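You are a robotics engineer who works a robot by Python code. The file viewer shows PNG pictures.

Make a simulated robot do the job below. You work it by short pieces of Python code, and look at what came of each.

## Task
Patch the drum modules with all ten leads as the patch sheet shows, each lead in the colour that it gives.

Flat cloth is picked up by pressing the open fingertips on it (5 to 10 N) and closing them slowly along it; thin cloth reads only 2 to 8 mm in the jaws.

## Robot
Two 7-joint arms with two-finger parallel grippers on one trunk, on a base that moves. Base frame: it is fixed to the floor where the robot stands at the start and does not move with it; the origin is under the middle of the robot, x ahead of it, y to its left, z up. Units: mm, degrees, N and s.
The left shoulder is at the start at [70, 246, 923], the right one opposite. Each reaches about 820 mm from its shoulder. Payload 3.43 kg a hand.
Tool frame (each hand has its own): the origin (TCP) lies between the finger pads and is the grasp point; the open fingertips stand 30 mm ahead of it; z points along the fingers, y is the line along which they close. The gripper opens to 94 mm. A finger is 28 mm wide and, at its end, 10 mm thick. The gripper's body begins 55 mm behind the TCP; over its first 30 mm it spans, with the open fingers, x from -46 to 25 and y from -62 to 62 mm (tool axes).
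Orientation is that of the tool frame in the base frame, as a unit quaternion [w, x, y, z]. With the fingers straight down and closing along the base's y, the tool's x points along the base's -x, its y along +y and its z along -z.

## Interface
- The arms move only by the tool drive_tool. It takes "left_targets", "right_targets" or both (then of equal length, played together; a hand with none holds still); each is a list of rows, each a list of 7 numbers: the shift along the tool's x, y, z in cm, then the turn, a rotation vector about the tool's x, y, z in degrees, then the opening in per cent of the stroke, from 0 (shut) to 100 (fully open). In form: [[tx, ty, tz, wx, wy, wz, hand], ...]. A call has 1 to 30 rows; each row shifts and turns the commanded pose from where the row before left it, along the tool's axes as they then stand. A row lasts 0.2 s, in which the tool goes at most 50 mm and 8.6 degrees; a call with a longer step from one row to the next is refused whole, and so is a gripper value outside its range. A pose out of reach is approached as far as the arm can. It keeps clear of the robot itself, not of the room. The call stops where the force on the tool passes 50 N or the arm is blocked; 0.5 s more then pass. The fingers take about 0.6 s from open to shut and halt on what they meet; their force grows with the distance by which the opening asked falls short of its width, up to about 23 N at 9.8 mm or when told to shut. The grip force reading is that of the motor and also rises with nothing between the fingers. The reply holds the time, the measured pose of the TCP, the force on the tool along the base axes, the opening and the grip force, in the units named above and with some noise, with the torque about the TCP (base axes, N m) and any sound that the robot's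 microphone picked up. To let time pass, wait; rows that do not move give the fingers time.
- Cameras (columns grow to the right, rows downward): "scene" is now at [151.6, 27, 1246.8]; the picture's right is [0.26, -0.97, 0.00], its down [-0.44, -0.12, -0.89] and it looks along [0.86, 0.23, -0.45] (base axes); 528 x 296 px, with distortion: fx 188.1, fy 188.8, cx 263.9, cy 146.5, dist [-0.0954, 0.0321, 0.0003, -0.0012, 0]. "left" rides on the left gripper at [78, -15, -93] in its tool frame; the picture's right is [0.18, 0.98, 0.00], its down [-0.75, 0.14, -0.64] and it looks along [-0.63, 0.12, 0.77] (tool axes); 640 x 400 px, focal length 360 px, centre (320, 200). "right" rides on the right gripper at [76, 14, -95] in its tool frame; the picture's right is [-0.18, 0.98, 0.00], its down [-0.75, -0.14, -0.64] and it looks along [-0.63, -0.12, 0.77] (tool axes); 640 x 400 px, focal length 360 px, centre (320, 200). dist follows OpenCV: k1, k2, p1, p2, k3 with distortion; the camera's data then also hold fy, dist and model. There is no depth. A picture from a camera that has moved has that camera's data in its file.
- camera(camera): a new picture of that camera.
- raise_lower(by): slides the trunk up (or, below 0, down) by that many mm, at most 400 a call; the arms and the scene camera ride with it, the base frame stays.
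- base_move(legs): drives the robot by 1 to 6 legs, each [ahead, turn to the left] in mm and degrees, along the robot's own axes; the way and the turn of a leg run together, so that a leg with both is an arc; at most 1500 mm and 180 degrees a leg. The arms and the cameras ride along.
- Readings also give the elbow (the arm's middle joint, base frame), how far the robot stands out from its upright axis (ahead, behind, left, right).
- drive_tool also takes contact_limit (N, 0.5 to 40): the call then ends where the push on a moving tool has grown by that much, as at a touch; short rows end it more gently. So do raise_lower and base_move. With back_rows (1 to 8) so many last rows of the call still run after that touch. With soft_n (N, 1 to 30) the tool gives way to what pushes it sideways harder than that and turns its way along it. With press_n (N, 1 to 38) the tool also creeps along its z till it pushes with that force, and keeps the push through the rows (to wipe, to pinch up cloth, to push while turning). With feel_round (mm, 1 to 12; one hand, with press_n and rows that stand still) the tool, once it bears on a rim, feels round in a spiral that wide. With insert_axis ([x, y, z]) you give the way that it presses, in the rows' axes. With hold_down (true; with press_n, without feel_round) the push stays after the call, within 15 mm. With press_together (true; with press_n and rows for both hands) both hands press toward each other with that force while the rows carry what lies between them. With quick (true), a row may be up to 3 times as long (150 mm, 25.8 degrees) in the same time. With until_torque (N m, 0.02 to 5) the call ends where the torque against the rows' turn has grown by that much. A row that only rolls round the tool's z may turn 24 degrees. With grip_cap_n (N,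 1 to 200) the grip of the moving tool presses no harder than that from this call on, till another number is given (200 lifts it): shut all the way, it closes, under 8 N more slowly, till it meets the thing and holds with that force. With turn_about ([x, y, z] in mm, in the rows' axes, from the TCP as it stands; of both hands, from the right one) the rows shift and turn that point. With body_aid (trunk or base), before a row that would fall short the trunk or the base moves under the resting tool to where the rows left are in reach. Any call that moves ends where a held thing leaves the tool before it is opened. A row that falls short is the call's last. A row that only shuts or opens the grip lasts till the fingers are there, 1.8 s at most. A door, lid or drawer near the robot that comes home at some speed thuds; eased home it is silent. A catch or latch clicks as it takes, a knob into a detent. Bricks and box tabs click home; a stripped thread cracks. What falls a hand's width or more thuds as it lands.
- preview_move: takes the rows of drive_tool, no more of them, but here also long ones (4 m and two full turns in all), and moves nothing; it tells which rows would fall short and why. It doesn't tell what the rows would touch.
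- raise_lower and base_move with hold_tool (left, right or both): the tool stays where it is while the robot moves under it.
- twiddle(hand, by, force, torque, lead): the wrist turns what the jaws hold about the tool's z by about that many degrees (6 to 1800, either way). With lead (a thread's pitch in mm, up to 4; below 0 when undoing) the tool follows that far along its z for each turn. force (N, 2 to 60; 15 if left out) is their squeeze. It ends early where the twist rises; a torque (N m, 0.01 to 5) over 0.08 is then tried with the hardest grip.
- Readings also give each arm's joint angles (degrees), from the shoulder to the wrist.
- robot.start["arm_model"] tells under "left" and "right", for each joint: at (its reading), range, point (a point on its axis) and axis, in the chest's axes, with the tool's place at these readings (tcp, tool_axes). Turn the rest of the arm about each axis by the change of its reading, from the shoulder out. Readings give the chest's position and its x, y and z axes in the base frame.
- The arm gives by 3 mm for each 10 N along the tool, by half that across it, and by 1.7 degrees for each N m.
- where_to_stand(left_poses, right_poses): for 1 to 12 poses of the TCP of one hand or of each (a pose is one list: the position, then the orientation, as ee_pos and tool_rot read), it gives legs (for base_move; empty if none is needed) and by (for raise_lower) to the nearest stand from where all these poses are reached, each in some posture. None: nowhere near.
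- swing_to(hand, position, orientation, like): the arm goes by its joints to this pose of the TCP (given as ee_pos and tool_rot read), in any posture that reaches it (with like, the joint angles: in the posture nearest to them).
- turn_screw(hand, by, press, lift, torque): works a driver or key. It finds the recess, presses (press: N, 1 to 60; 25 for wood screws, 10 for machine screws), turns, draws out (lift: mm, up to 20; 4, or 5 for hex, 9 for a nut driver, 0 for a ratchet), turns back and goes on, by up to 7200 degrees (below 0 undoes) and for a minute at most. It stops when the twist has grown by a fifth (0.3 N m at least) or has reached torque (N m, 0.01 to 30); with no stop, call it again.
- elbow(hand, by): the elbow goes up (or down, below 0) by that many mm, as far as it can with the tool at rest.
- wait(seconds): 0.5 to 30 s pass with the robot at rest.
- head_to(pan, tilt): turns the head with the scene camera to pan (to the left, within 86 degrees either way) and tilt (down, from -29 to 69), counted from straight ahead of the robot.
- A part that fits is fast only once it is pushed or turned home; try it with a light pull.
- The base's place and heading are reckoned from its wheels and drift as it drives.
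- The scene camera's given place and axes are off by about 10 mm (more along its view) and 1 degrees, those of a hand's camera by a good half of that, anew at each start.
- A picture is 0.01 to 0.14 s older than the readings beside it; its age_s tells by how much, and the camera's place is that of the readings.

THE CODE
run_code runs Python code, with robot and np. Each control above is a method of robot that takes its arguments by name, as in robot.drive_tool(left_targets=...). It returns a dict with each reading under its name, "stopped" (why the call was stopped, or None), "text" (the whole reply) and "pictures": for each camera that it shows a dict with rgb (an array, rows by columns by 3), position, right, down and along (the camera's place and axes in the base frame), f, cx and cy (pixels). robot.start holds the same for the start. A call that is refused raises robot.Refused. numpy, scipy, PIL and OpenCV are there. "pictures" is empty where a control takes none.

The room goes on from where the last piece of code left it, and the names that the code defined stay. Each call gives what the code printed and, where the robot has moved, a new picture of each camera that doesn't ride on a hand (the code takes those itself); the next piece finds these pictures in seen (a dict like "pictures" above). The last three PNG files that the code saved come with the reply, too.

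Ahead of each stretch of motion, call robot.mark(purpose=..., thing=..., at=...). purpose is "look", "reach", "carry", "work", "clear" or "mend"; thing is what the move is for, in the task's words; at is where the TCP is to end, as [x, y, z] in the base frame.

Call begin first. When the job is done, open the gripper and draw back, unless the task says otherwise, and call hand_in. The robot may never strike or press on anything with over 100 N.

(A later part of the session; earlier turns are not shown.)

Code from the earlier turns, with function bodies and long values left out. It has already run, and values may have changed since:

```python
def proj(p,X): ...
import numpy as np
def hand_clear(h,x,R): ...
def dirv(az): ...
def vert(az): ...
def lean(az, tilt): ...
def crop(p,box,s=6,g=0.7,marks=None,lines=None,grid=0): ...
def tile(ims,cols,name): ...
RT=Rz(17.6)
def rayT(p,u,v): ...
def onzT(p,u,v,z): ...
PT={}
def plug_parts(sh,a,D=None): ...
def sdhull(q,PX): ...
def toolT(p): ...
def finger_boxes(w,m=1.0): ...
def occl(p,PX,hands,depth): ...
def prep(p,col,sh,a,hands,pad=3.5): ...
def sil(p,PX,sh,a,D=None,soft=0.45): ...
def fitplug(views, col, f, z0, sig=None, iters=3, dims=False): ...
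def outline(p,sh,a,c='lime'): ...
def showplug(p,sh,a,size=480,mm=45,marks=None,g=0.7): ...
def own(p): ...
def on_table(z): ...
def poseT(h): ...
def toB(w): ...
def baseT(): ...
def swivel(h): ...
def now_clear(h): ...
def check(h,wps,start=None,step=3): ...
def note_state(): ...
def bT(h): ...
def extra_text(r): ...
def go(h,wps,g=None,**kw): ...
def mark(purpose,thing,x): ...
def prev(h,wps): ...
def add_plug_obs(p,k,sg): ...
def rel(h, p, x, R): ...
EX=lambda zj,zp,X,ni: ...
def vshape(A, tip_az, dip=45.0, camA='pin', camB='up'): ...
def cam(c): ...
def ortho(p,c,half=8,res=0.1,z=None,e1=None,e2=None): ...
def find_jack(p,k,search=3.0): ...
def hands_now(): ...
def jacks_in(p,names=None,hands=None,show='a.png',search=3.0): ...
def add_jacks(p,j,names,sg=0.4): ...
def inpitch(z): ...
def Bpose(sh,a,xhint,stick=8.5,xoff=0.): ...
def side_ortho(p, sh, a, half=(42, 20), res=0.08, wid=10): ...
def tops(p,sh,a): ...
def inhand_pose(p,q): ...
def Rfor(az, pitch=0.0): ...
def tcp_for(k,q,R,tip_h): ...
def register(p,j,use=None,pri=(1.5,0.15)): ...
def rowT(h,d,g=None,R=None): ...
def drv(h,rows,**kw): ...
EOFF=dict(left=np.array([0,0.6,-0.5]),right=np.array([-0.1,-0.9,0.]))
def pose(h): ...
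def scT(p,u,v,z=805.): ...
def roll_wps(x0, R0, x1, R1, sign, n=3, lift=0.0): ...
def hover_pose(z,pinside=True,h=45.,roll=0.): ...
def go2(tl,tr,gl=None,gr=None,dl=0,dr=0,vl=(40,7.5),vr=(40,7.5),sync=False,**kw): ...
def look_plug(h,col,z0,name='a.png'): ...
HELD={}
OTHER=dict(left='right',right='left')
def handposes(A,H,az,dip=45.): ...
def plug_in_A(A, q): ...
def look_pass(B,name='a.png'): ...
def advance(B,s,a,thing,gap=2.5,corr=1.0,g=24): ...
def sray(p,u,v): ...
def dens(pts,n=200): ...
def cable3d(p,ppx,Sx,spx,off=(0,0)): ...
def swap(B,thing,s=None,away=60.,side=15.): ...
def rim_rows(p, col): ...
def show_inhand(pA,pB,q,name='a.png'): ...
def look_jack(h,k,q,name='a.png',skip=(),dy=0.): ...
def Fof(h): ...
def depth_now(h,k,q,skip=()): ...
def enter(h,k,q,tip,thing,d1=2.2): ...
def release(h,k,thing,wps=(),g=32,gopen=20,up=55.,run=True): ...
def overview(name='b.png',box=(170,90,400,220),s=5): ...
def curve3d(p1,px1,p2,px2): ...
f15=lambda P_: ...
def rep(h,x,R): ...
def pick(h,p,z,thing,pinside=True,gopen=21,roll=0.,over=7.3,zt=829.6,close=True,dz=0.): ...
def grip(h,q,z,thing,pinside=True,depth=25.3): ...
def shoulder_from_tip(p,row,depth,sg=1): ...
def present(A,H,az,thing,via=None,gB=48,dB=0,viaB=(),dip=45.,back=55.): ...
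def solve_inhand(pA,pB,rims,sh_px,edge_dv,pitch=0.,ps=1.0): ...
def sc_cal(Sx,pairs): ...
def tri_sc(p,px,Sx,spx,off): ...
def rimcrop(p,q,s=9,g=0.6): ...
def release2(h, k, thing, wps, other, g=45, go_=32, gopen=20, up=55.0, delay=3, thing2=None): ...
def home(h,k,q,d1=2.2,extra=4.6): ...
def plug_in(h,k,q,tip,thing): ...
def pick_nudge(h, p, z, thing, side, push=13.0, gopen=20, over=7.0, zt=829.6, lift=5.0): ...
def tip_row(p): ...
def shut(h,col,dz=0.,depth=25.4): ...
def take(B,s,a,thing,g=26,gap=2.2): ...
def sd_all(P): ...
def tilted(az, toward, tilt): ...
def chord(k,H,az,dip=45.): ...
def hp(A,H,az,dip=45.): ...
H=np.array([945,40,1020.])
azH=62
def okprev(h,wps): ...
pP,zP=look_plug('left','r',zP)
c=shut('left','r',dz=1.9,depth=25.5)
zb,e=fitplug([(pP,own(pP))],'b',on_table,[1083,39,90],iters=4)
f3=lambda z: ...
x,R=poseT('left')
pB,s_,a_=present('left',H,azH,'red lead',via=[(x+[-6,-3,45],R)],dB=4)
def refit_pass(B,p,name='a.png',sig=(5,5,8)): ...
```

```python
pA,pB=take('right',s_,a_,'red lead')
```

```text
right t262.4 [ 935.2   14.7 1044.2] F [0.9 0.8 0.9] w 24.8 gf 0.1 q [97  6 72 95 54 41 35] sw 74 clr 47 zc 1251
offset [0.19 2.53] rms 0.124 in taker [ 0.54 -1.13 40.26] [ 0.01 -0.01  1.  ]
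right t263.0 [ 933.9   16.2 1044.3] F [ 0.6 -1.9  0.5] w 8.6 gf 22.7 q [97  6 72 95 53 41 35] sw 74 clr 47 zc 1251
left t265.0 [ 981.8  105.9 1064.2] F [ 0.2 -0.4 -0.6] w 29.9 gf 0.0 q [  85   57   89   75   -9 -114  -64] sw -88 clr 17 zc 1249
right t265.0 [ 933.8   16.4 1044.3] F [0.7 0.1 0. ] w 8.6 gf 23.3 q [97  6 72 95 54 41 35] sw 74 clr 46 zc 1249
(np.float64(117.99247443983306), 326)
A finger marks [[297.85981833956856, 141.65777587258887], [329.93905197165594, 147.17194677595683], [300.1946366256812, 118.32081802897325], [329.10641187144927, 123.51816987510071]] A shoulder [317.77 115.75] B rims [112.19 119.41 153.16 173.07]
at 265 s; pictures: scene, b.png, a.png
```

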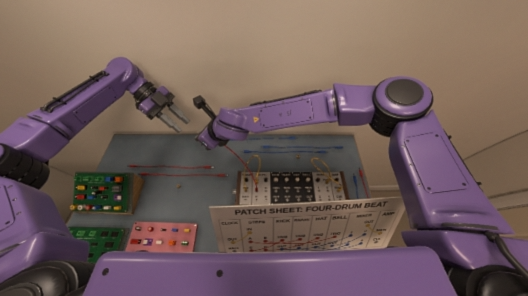

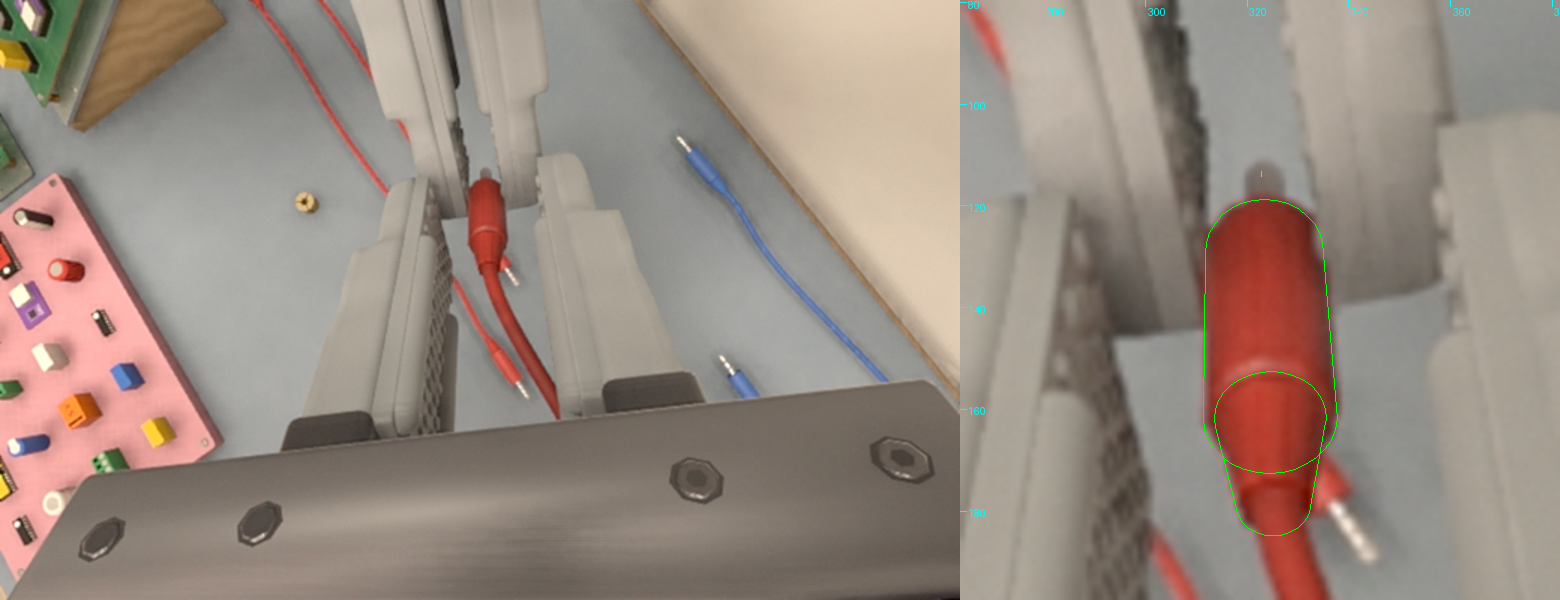

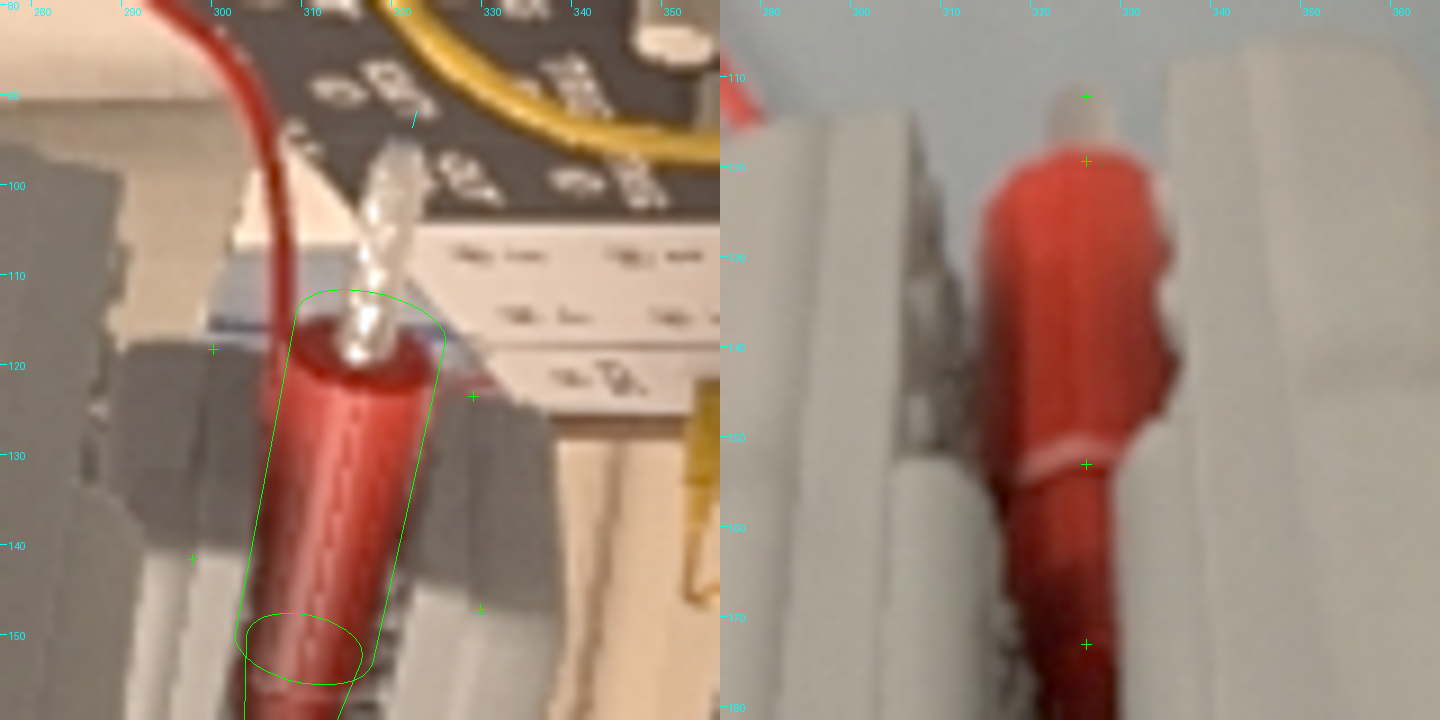

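```python
q=solve_inhand(pA,pB,[110.7,117.9,152.8,173],118.8,-1.0);print(q)
k='STr'
for az in (160,170,180,190):
    Ri=Rfor(az,q[2]);xh=tcp_for(k,q,Ri,9);print(az,np.round(xh),hand_clear('right',xh-[0,0,23],Ri),rep('right',xh,Ri))
ps=cam('scene');crop(ps,(190,110,360,215),7,grid=20).save('b.png')
```

```text
in hand [ 1.57 38.74  0.4 ] res [-0.24  0.32 -0.36 -0.02  0.05  0.4 ]
[1.5655189721640572, 38.74003588715099, 0.39844976759231293]
160 [ 822. -259.  908.] 63.698508910338745 6..84 c69
170 [ 822. -259.  908.] 71.13019928963001 6..84 c69
180 [ 822. -259.  908.] 79.21395161037185 6..84 c69
190 [ 822. -259.  908.] 79.21415085040223 6..84 c69
at 265 s; pictures: b.png
```

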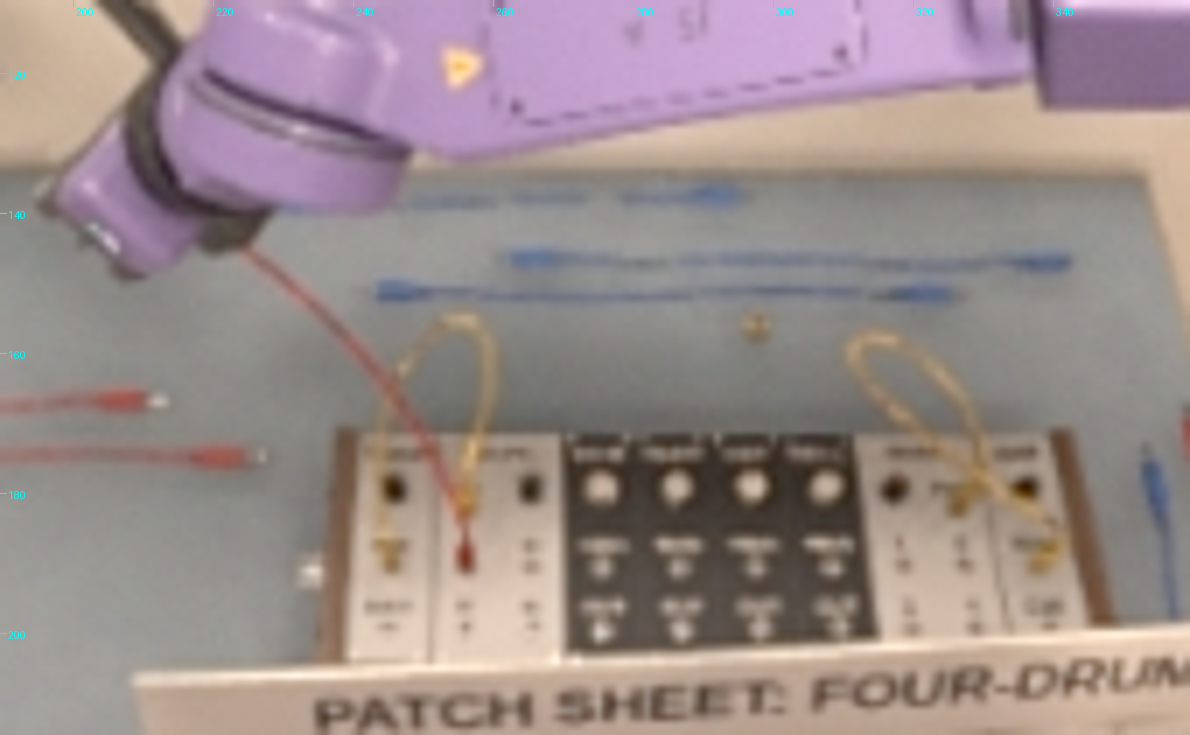

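```python
crop(ps,(115,150,165,190),16,grid=5).save('b.png')
for px in ((129,165.8),(133,165.8),(137,166),(140,173.6),(144,173.8),(207,166.5),(220,174.7)): print(px,scT(ps,*px))
x,R=poseT('right');Ri=Rfor(178,q[2]);xh=tcp_for(k,q,Ri,9)
wR=[(np.array([908,-70,1085.]),tilted(112,62,22)),(np.array([882,-170,1085.]),vert(162)),(xh+[55,20,127],Ri),(xh+[8,3,35],Ri),(xh,Ri)]
check('right',wR);okprev('right',wR)
for roll in (0,5,8):
    xL,RL=hover_pose([952,425,90],h=0,roll=roll);print(roll,hand_clear('left',xL,RL),rep('left',xL,RL))
```

```text
(129, 165.8) [944.41 419.05 805.  ]
(133, 165.8) [944.58 400.33 805.  ]
(137, 166) [943.79 381.34 805.  ]
(140, 173.6) [908.09 354.86 805.  ]
(144, 173.8) [907.41 336.52 805.  ]
(207, 166.5) [943.88  67.8  805.  ]
(220, 174.7) [906.67   7.53 805.  ]
0 [ 932.   11. 1047.] hand 119 swivel ik (12, 120) clear (12, 90) maxc 109
3 [ 922.  -23. 1063.] hand 134 swivel ik (6, 120) clear (6, 96) maxc 114
6 [ 912.  -58. 1079.] hand 138 swivel ik (0, 120) clear (0, 96) maxc 115
9 [ 901.  -95. 1085.] hand 135 swivel ik (0, 120) clear (0, 102) maxc 115
12 [ 891. -135. 1085.] hand 115 swivel ik (-6, 120) clear (-6, 102) maxc 115
15 [ 881. -182. 1076.] hand 86 swivel ik (-6, 120) clear (-6, 96) maxc 115
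18 [ 857. -246.  995.] hand 63 swivel ik (-6, 120) clear (-6, 90) maxc 105
21 [ 822. -259.  908.] hand 69 swivel ik (0, 120) clear (0, 84) maxc 69
right preview: every row is in reach
0 5.0 -102..119 c82
5 12.892622813389153 -108..119 c91
8 17.800591792632986 -108..119 c83
at 265 s; pictures: scene, b.png
```

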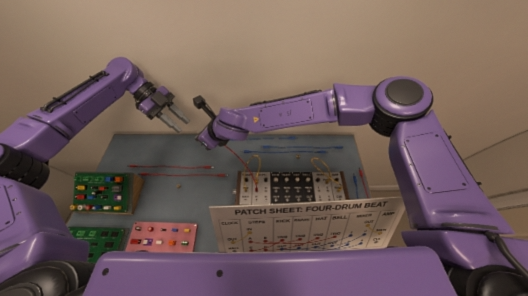

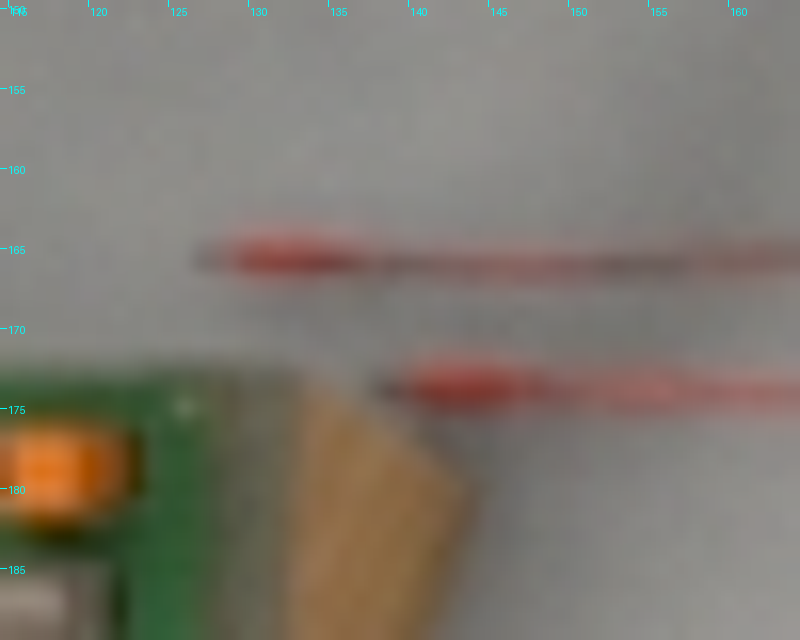

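```python
z0=[945,419,90];xL,RL=hover_pose(z0,h=55,roll=5)
wL=[(xL+[5,-60,70],RL),(xL,RL)];check('left',wL);okprev('left',wL)
mark('carry','red lead',xh)
go2(wL,wR,gl=32,gr=0,dl=3,vr=(34,7.5))
pJ,tip,j=look_jack('right',k,q,dy=0.2);rimcrop(pJ,q).save('c.png');overview()
```

```text
0 [ 980.  123. 1057.] hand 19 swivel ik (-120, 72) clear (-120, 72) maxc 26
3 [ 970.  226. 1013.] hand 52 swivel ik (-114, 102) clear (-114, 102) maxc 59
6 [960. 330. 970.] hand 78 swivel ik (-108, 120) clear (-108, 120) maxc 85
9 [953. 413. 899.] hand 61 swivel ik (-102, 120) clear (-102, 120) maxc 95
10 [952. 426. 885.] hand 47 swivel ik (-108, 120) clear (-108, 120) maxc 96
left preview: every row is in reach
left t270.2 [950.9 425.1 887.1] F [-0.1  0.4 -0.2] w 29.9 gf 0.1 q [ 76  67  77  55 -57 -84 -78] sw -70 clr 95 zc 1249
right t270.2 [ 822.3 -258.5  908.2] F [-0.7 -0.7  0.8] w 8.6 gf 22.8 q [ 108   23   46  121   70   58 -100] sw 57 clr 66 zc 1249
{'B': ([-1.2, 1.5], 0.7), 'KT': ([-1.1, 1.8], 1.18), 'STr': ([-1.3, 1.3], 1.15), 'SO': ([-1.6, 1.4], 1.36), 'HT': ([-1.2, 1.0], 1.1), 'HO': ([-1.7, 1.3], 1.28), 'BT': ([-1.2, 0.8], 1.08), 'BO': ([-1.4, 0.8], 1.17), 'M1': ([-1.2, 0.8], 0.59), 'M2': ([-1.3, 0.7], 0.56), 'M3': ([-1.5, 0.9], 0.62)}
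aim STr [-1.3  1.3] 1.15
used ['B', 'KT', 'STr', 'SO', 'HT', 'HO', 'BT', 'BO', 'M1', 'M2', 'M3'] e [ 1.67 -1.33 -0.65 -0.01  0.03  0.01] rms 0.31 tip-jack [ 0.68 -0.55  8.68] axis [-0.  0. -1.] front row 118.3 model [110.5 117.9 152.5 172.9]
at 270 s; pictures: scene, a.png, c.png, b.png
```

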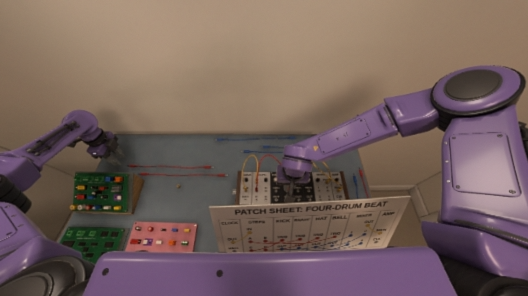

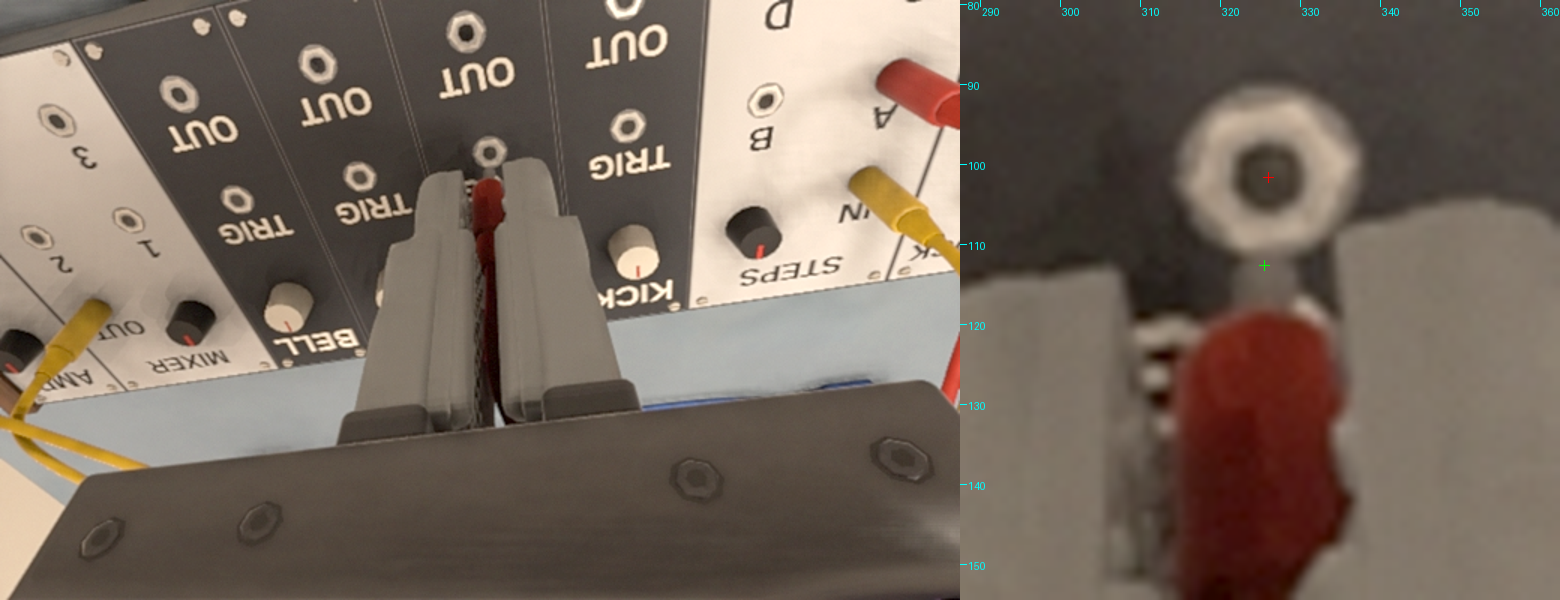

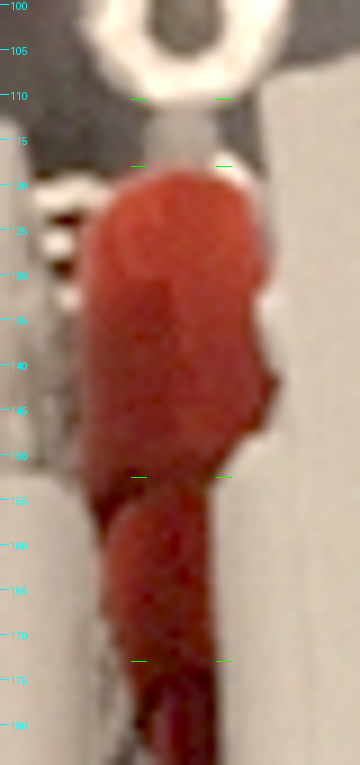

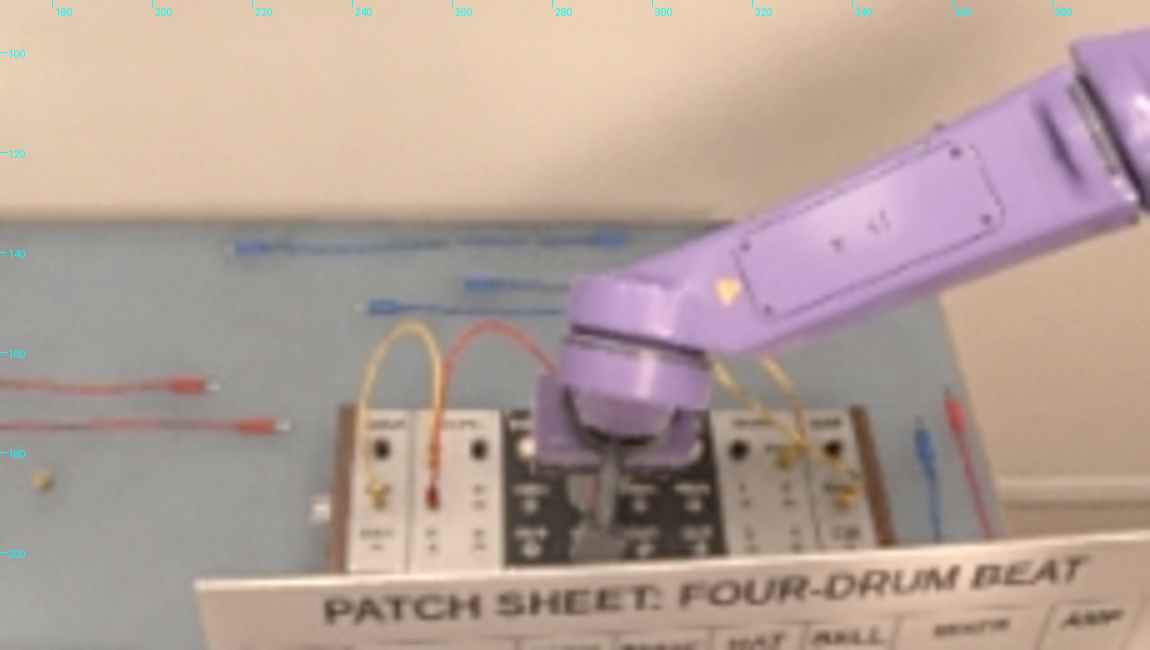

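```python
ok=plug_in('right',k,q,tip,'red lead')
pP,zP=look_plug('left','r',z0)
```

```text
right t271.7 [ 821.4 -259.2  897.4] F [-0.2  0.3  0.2] w 8.6 gf 23.0 q [107  23  45 121  68  58 -99] sw 57 clr 63 zc 1249
  mean F [0.13 0.02 0.23]
  tip-jack [-0.79 -0.64 -1.4 ] ['B', 'KT', 'SO', 'HT', 'HO', 'BT', 'BO', 'M1', 'M2', 'M3'] front row 118.2
right t273.4 [ 821.5 -258.   885. ] F [ 1.8  0.7 12.8] w 8.6 gf 23.1 q [105  22  44 119  66  56 -98] sw 57 clr 58 zc 1249
   >> None ['heard: snap']
  mean F [ 2.5   0.6  11.87]
  tip-jack [ -0.59   0.   -14.  ] ['B', 'KT', 'SO', 'HT', 'HO', 'BT', 'BO', 'M1'] front row 118.9
HOME
plug [949.76 412.81  89.14] rms 0.116 moved [ 4.76 -6.19 -0.86]
at 273 s; pictures: scene, c.png, a.png
```

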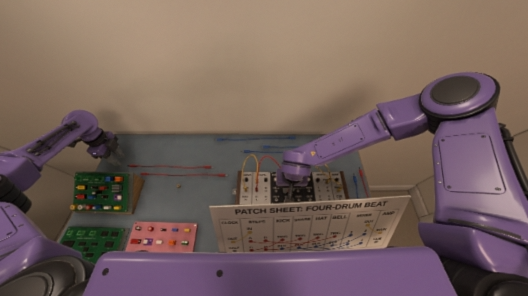

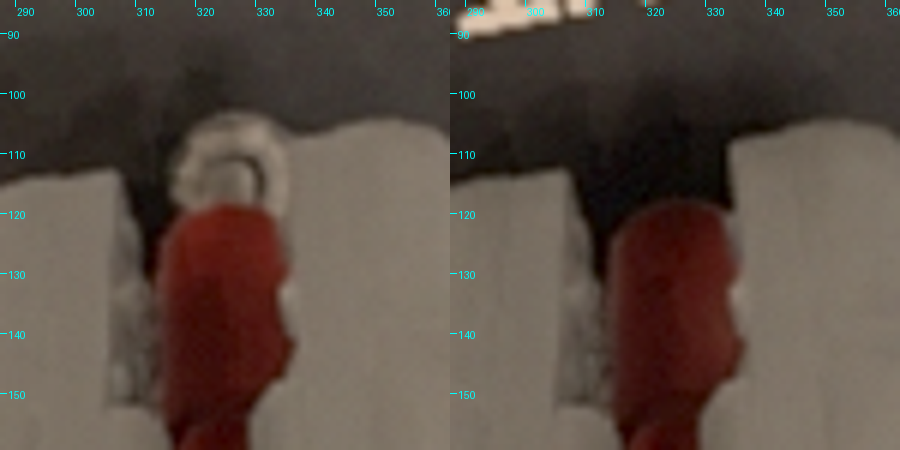

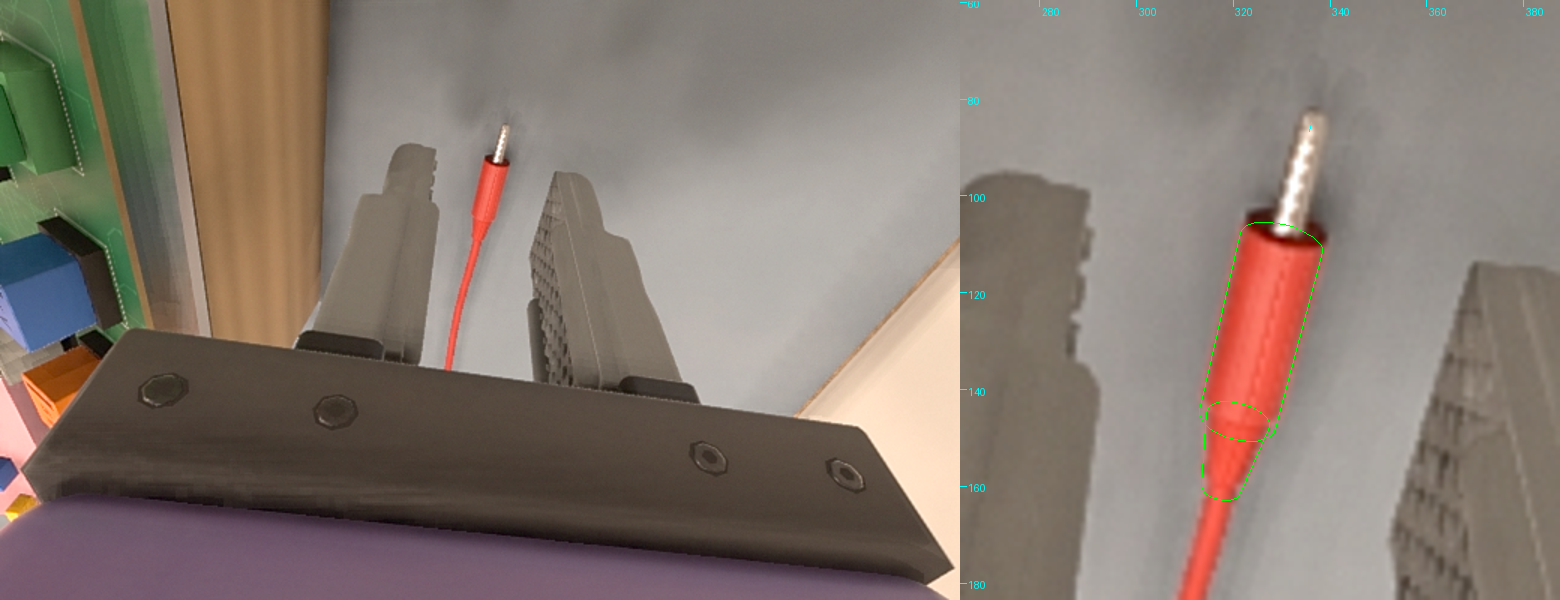

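```python
b1=onzT(pP,328/1.5,5/1.5,800);b2=onzT(pP,320/1.5,300/1.5,800);print(b1,b2)
ub=(b1[0]+b2[0])/2
for px in ((160,3),(213,338),(135,3),(80,3),(150,325),(60,80),(120,270)):
    o,d=rayT(pP,px[0]/1.5,px[1]/1.5);print(px,np.round(o+d*(ub-o[0])/d[0],1),np.round(o+d*(ub-12-o[0])/d[0],1))
H=np.array([965,75,1160.]);azH=88
a,(xA,RA),(xB,RB)=hp('left',H,azH)
xr,Rr=poseT('right')
wR=roll_wps(xr+[0,0,70],Rr,xB-70*a,RB,+1,n=4,lift=50)
for w in wR: print(np.round(w[0]),rep('right',*w),round(hand_clear('right',*w)))
print(rep('left',xA,RA),hand_clear('left',xA,RA))
```

```text
[886.01 451.3  800.  ] [884.49 325.41 800.  ]
(160, 3) [885.3 467.6 891.1] [873.3 461.5 871.2]
(213, 338) [885.3 387.4 891.4] [873.3 365.2 871.6]
(135, 3) [885.3 468.8 897.9] [873.3 463.  879.4]
(80, 3) [885.3 470.9 910.2] [873.3 465.6 894.2]
(150, 325) [885.3 411.3 912.7] [873.3 393.9 897.2]
(60, 80) [885.3 462.5 917.7] [873.3 455.5 903.2]
(120, 270) [885.3 428.4 916.6] [873.3 414.4 901.8]
[ 857. -194. 1061.] -6..96 c116 64
[ 892. -130. 1146.] -6..108 c116 141
[ 927.  -66. 1202.] -6..114 c116 122
[ 962.   -2. 1237.] 0..119 c107 97
-108..42 c94 87.52649262136504
at 273 s; pictures: none, as the robot has not moved
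```

```python
def safe_release(h,k,thing,wps,g=48,up=70):
    x,R=poseT(h);t=okprev(h,[(x+[0,0,up],R)]+list(wps))
    if 'every row is in reach' not in t: print('NOT RUN');return None
    return release(h,k,thing,wps,g=g,up=up)
r=safe_release('right','STr','red lead',wR)
if r:
    pP,zP=look_plug('left','r',zP)
    zP2=zP+np.r_[dirv(zP[2])[:2]*0.8,0]
    c=pick('left',pP,zP2,'red lead',gopen=19,over=7.0,roll=6,close=False)
    overview()
```

```text
right preview: every row is in reach
right t278.1 [ 964.    -1.2 1232.5] F [ 0.2 -0.3  1.4] w 44.6 gf 0.1 q [109   9  86  78 111  60 -41] sw 76 clr 77 zc 1249
plug [949.53 412.85  89.11] rms 0.113 moved [-0.23  0.04 -0.03]
left t279.4 [952.4 422.1 832.8] F [-0.2 -0.2  1.5] w 17.5 gf 0.0 q [ 66  58  81  43 -56 -79 -85] sw -67 clr 90 zc 1250
NOT CLOSED
at 279 s; pictures: scene, a.png, b.png
```

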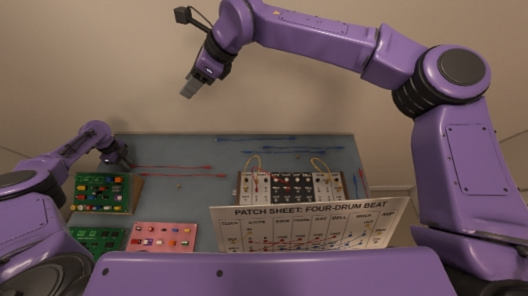

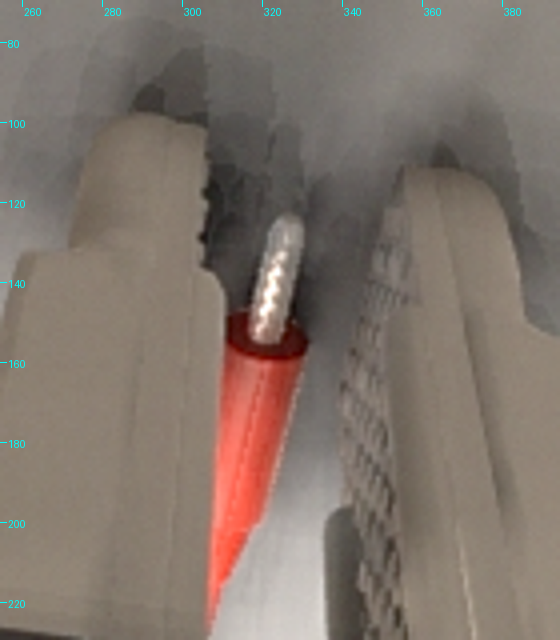

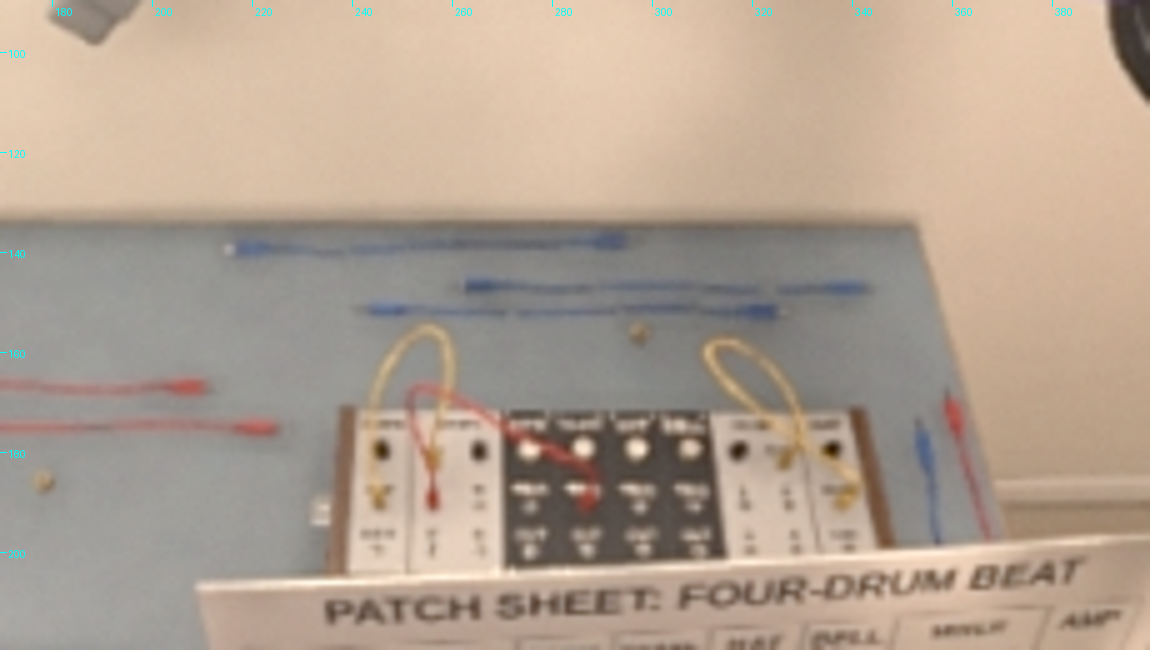

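```python
ps=cam('scene')
c=shut('left','r',dz=0.5,depth=27.0)
def sc_at(p,px,axis,val):
    o,d=sray(p,*px);return o+d*(val-o[axis])/d[axis]
print(sray(ps,260,170)[0])
for px in ((256,186),(253,175),(252,168),(256,166.7),(265,171),(275,177),(287,184),(288,188)):
    print(px,[np.round(sc_at(ps,px,0,u)).tolist() for u in (800,822,850,880)])
print(proj(ps,RT@(PT['A']+[0,0,15])),proj(ps,RT@(PT['STr']+[0,0,15])))
```

```text
left t280.4 [953.4 422.4 831.8] F [-0.3  0.8  2.8] w 8.7 gf 22.7 q [ 66  58  81  43 -56 -79 -86] sw -67 clr 90 zc 1250
[ 595.18 -173.9  1524.3 ]
(256, 186) [[800.0, -150.0, 966.0], [822.0, -147.0, 906.0], [850.0, -144.0, 830.0], [880.0, -140.0, 748.0]]
(253, 175) [[800.0, -144.0, 1051.0], [822.0, -141.0, 1000.0], [850.0, -137.0, 936.0], [880.0, -133.0, 866.0]]
(252, 168) [[800.0, -144.0, 1095.0], [822.0, -141.0, 1049.0], [850.0, -137.0, 990.0], [880.0, -132.0, 927.0]]
(256, 166.7) [[800.0, -154.0, 1102.0], [822.0, -152.0, 1057.0], [850.0, -150.0, 999.0], [880.0, -147.0, 938.0]]
(265, 171) [[800.0, -177.0, 1077.0], [822.0, -177.0, 1029.0], [850.0, -178.0, 968.0], [880.0, -178.0, 902.0]]
(275, 177) [[800.0, -205.0, 1037.0], [822.0, -208.0, 985.0], [850.0, -213.0, 918.0], [880.0, -217.0, 847.0]]
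(287, 184) [[800.0, -244.0, 982.0], [822.0, -252.0, 924.0], [850.0, -261.0, 850.0], [880.0, -272.0, 771.0]]
(288, 188) [[800.0, -251.0, 947.0], [822.0, -260.0, 885.0], [850.0, -270.0, 806.0], [880.0, -281.0, 721.0]]
[[255.91 190.06]] [[287.12 190.49]]
at 280 s; pictures: scene, c.png
```

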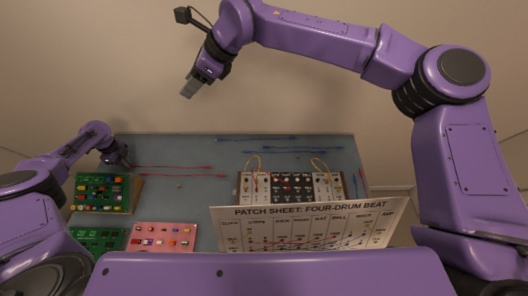

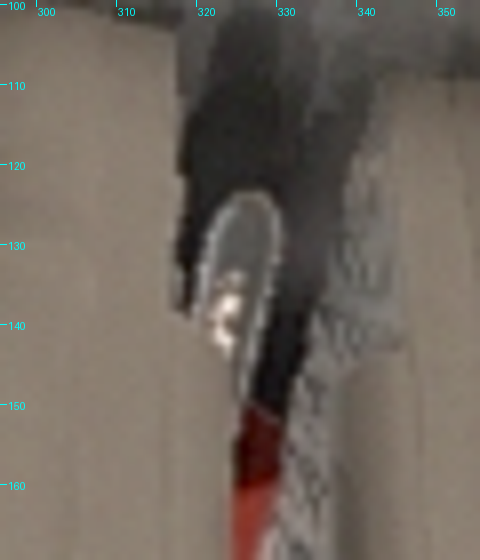

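```python
HELD['left']['s'][0]=shoulder_from_tip(c,123.1,27.0);print(HELD['left'])
x,R=poseT('left')
via=[(x+[6,-8,60],R),(np.array([962,345,1010.]),lean(88,-15)),(np.array([965,235,1125.]),lean(88,-32))]
pB,s_,a_=present('left',H,azH,'red lead',via=via,dB=10)
```

```text
{'s': array([-6.43,  0.  , 27.  ]), 'sg': 1, 'col': 'r'}
left preview: every row is in reach
right preview: every row is in reach
left t284.4 [ 964.1   99.6 1173.5] F [-0.8 -0.3 -0.6] w 8.7 gf 23.0 q [ 96  72  92  96 -16 -97 -40] sw -94 clr 93 zc 1248
right t284.4 [ 962.9   10.  1226.6] F [ 0.3 -0.5 -0.4] w 44.6 gf 0.1 q [110   7  85  77 111  58 -41] sw 75 clr 76 zc 1248
offset [0.37 0.8 ] rms 0.083 in taker [-0.69 -1.43 95.93] [0.01 0.   1.  ]
at 286 s; pictures: scene, a.png
```

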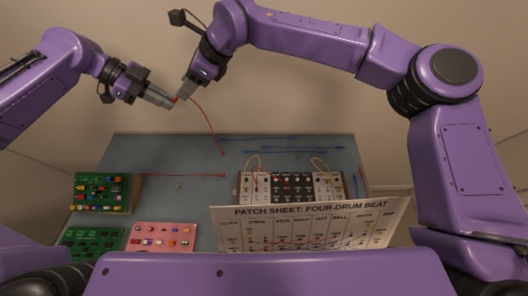

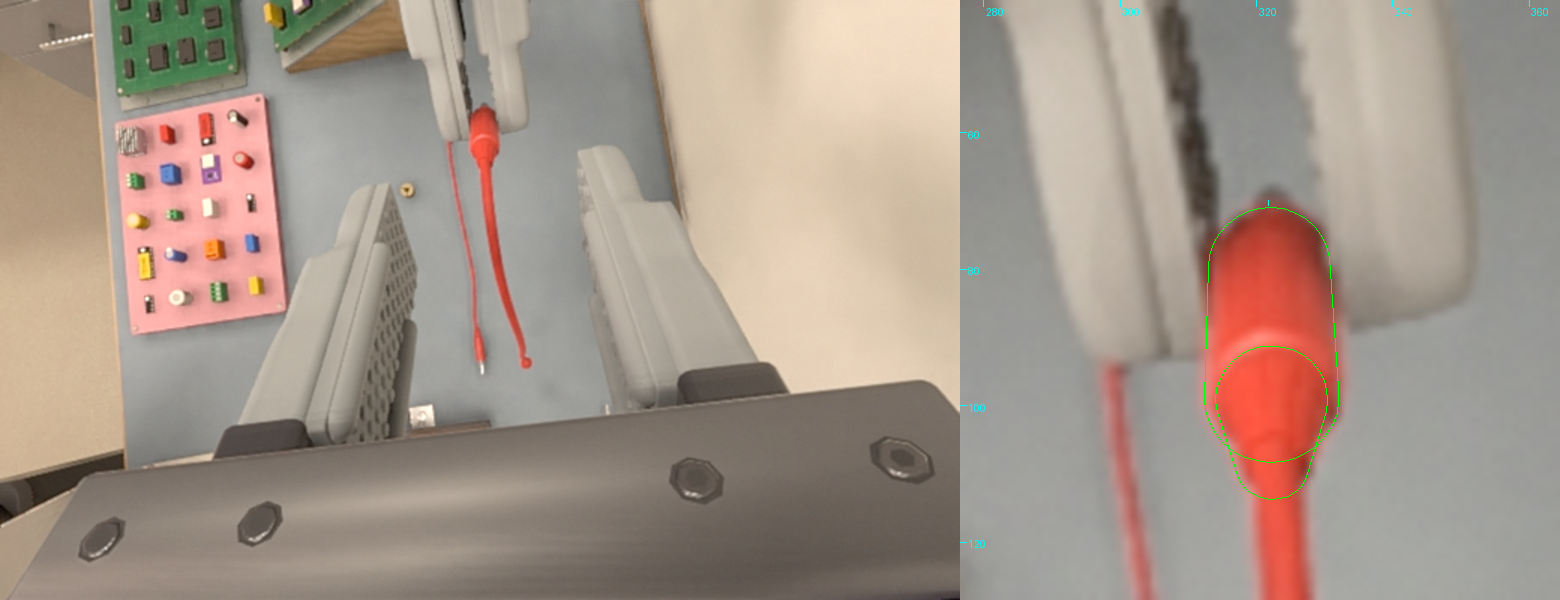

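```python
pA,pB=take('right',s_,a_,'red lead')
```

```text
right t287.2 [ 963.3   48.8 1185.8] F [0.3 0.2 0. ] w 24.8 gf 0.0 q [105   0  83  72 110  54 -39] sw 75 clr 67 zc 1248
offset [0.38 1.67] rms 0.152 in taker [-0.53 -0.37 39.64] [-0. -0.  1.]
right t288.5 [ 962.6   49.6 1185.2] F [1.7 1.9 0.4] w 8.6 gf 22.5 q [105   0  83  72 110  54 -39] sw 75 clr 67 zc 1248
left t290.2 [ 966.4  152.6 1204.5] F [-0.1 -0.3  0.1] w 30.0 gf 0.0 q [ 100   73   92   88   -8 -109  -38] sw -96 clr 90 zc 1248
right t290.2 [ 962.2   49.8 1186.1] F [-1.3  0.1  0.1] w 8.6 gf 22.9 q [105   0  83  72 110  54 -39] sw 75 clr 67 zc 1248
(np.float64(121.57271715255393), 326)
A finger marks [[296.21914730440307, 142.45292580617524], [327.87716722995765, 147.93315314232166], [298.93648995140245, 119.03252834248259], [327.5204034420662, 124.19968787867019]] A shoulder [316.03 116.8 ] B rims [112.19 119.41 153.16 173.07]
at 290 s; pictures: scene, b.png, a.png
```

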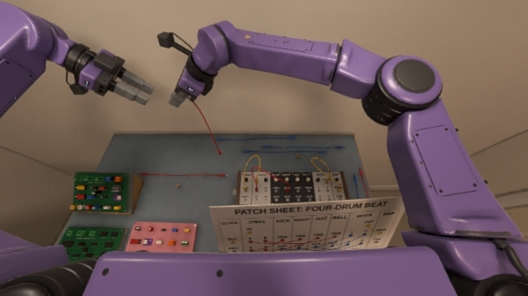

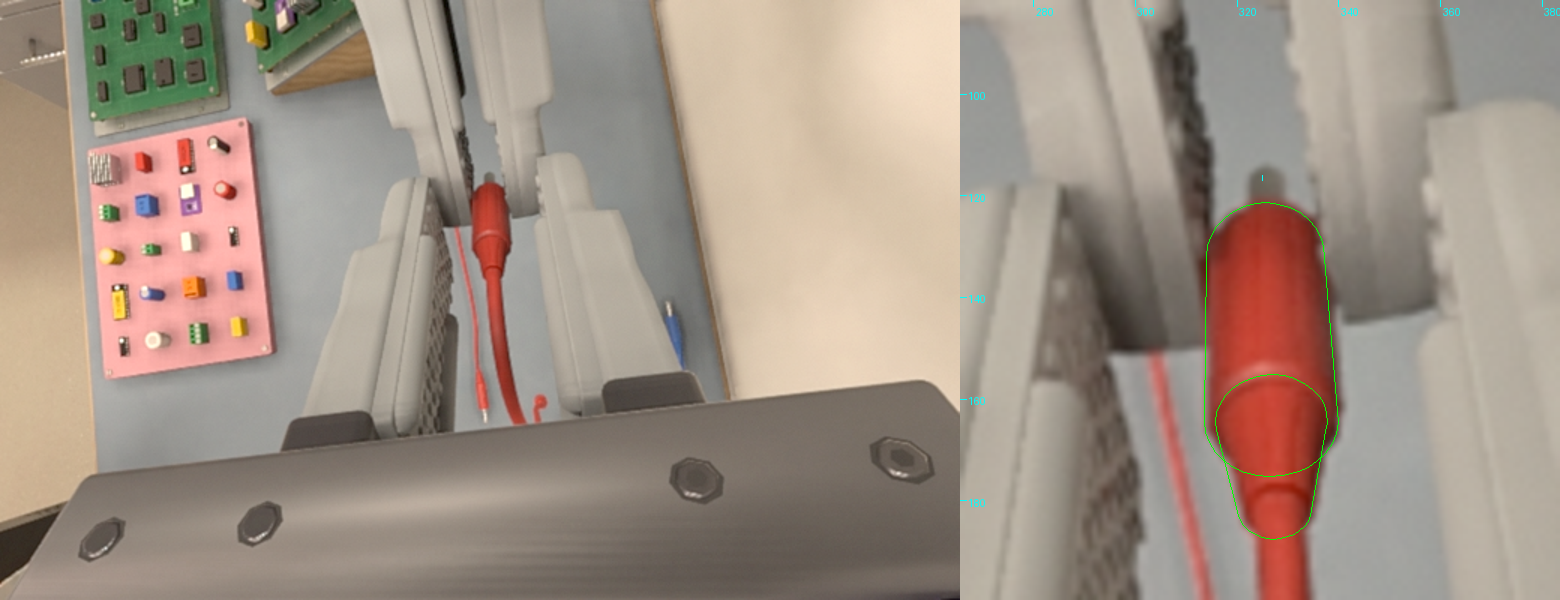

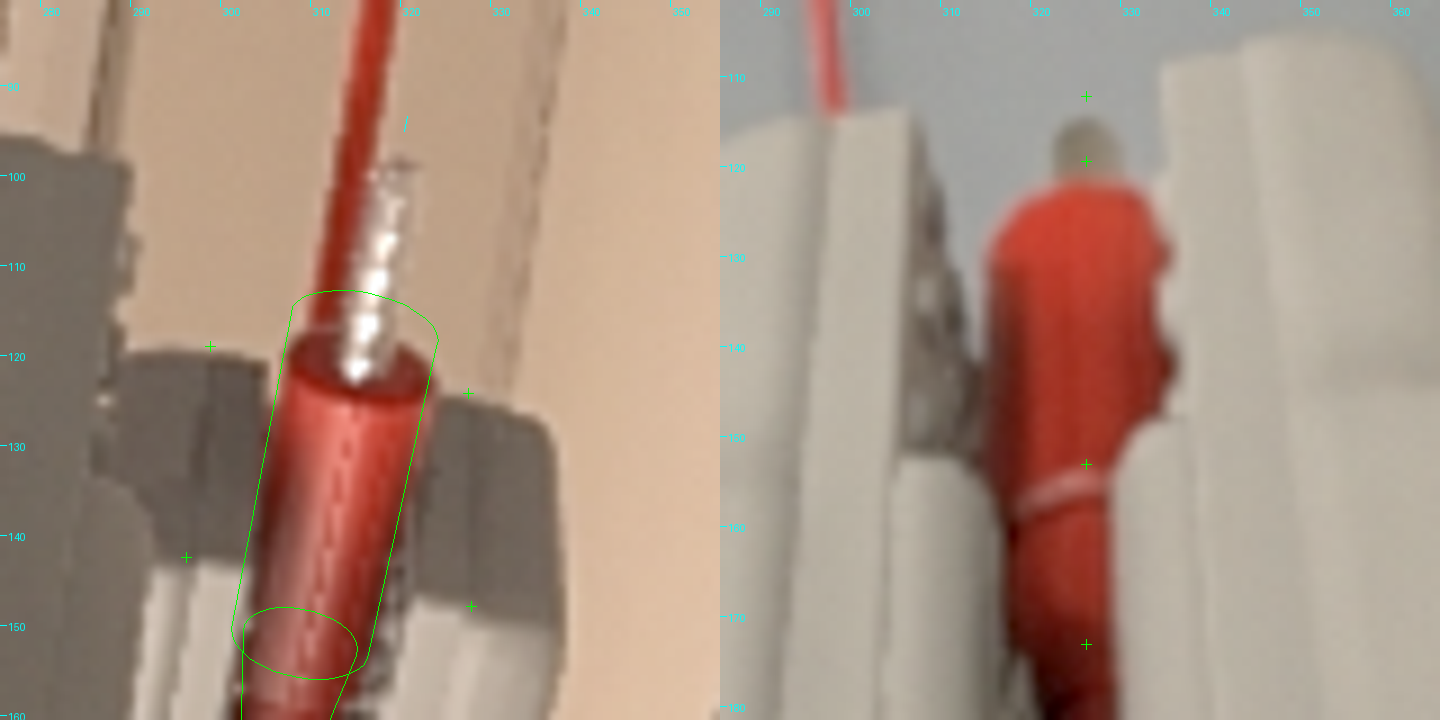

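```python
q=solve_inhand(pA,pB,[114.5,121.5,156.2,None],121.4,0.45)
k='B';Ri=Rfor(-90,q[2]);xh=tcp_for(k,q,Ri,9);print(xh)
x,R=poseT('right')
def A3(*a): return np.array(a,float)
wR=[(A3(925,50,1175),tilted(20,88,22)),(A3(865,45,1150),tilted(-50,120,8)),(A3(828,25,1100),tilted(-90,140,8)),(A3(808,-55,1035),tilted(-90,150,8)),(A3(802,-125,980),tilted(-90,170,6)),(xh+[-12,6,36],tilted(-90,180,3)),(xh,Ri)]
check('right',wR,step=2);okprev('right',wR)
ps=cam('scene');crop(ps,(190,110,360,215),7,grid=20).save('b.png')
```

```text
in hand [ 0.33 38.01 -0.17] res [-0.51  0.35 -0.2   0.02 -0.17]
[ 822.6  -178.62  906.85]
0 [ 960.   50. 1185.] hand 99 swivel ik (6, 120) clear (6, 114) maxc 111
2 [ 952.   50. 1183.] hand 107 swivel ik (6, 120) clear (6, 114) maxc 113
4 [ 945.   50. 1181.] hand 99 swivel ik (12, 120) clear (12, 120) maxc 112
6 [ 937.   50. 1179.] hand 92 swivel ik (12, 120) clear (12, 120) maxc 111
8 [ 929.   50. 1176.] hand 87 swivel ik (18, 120) clear (18, 120) maxc 109
10 [ 919.   50. 1173.] hand 92 swivel ik (24, 120) clear (24, 120) maxc 107
12 [ 907.   48. 1167.] hand 106 swivel ik (24, 120) clear (24, 120) maxc 108
14 [ 894.   47. 1162.] hand 125 swivel ik (30, 120) clear (30, 120) maxc 106
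16 [ 882.   46. 1157.] hand 147 swivel ik (36, 120) clear (36, 120) maxc 103
18 [ 870.   45. 1152.] hand 149 swivel ik (36, 120) clear (36, 120) maxc 103
20 [ 856.   40. 1138.] hand 140 swivel ik (36, 120) clear (36, 114) maxc 103
22 [ 843.   33. 1120.] hand 117 swivel ik (36, 120) clear (36, 108) maxc 103
24 [ 829.   25. 1101.] hand 101 swivel ik (30, 120) clear (30, 108) maxc 105
26 [ 814.  -32. 1054.] hand 68 swivel ik (18, 120) clear (18, 96) maxc 111
28 [ 805.  -94. 1005.] hand 75 swivel ik (12, 120) clear (12, 90) maxc 83
30 [ 808. -156.  956.] hand 62 swivel ik (12, 120) clear (12, 84) maxc 69
32 [ 823. -179.  907.] hand 68 swivel ik (12, 120) clear (12, 78) maxc 74
right preview: every row is in reach
at 290 s; pictures: scene, b.png
```

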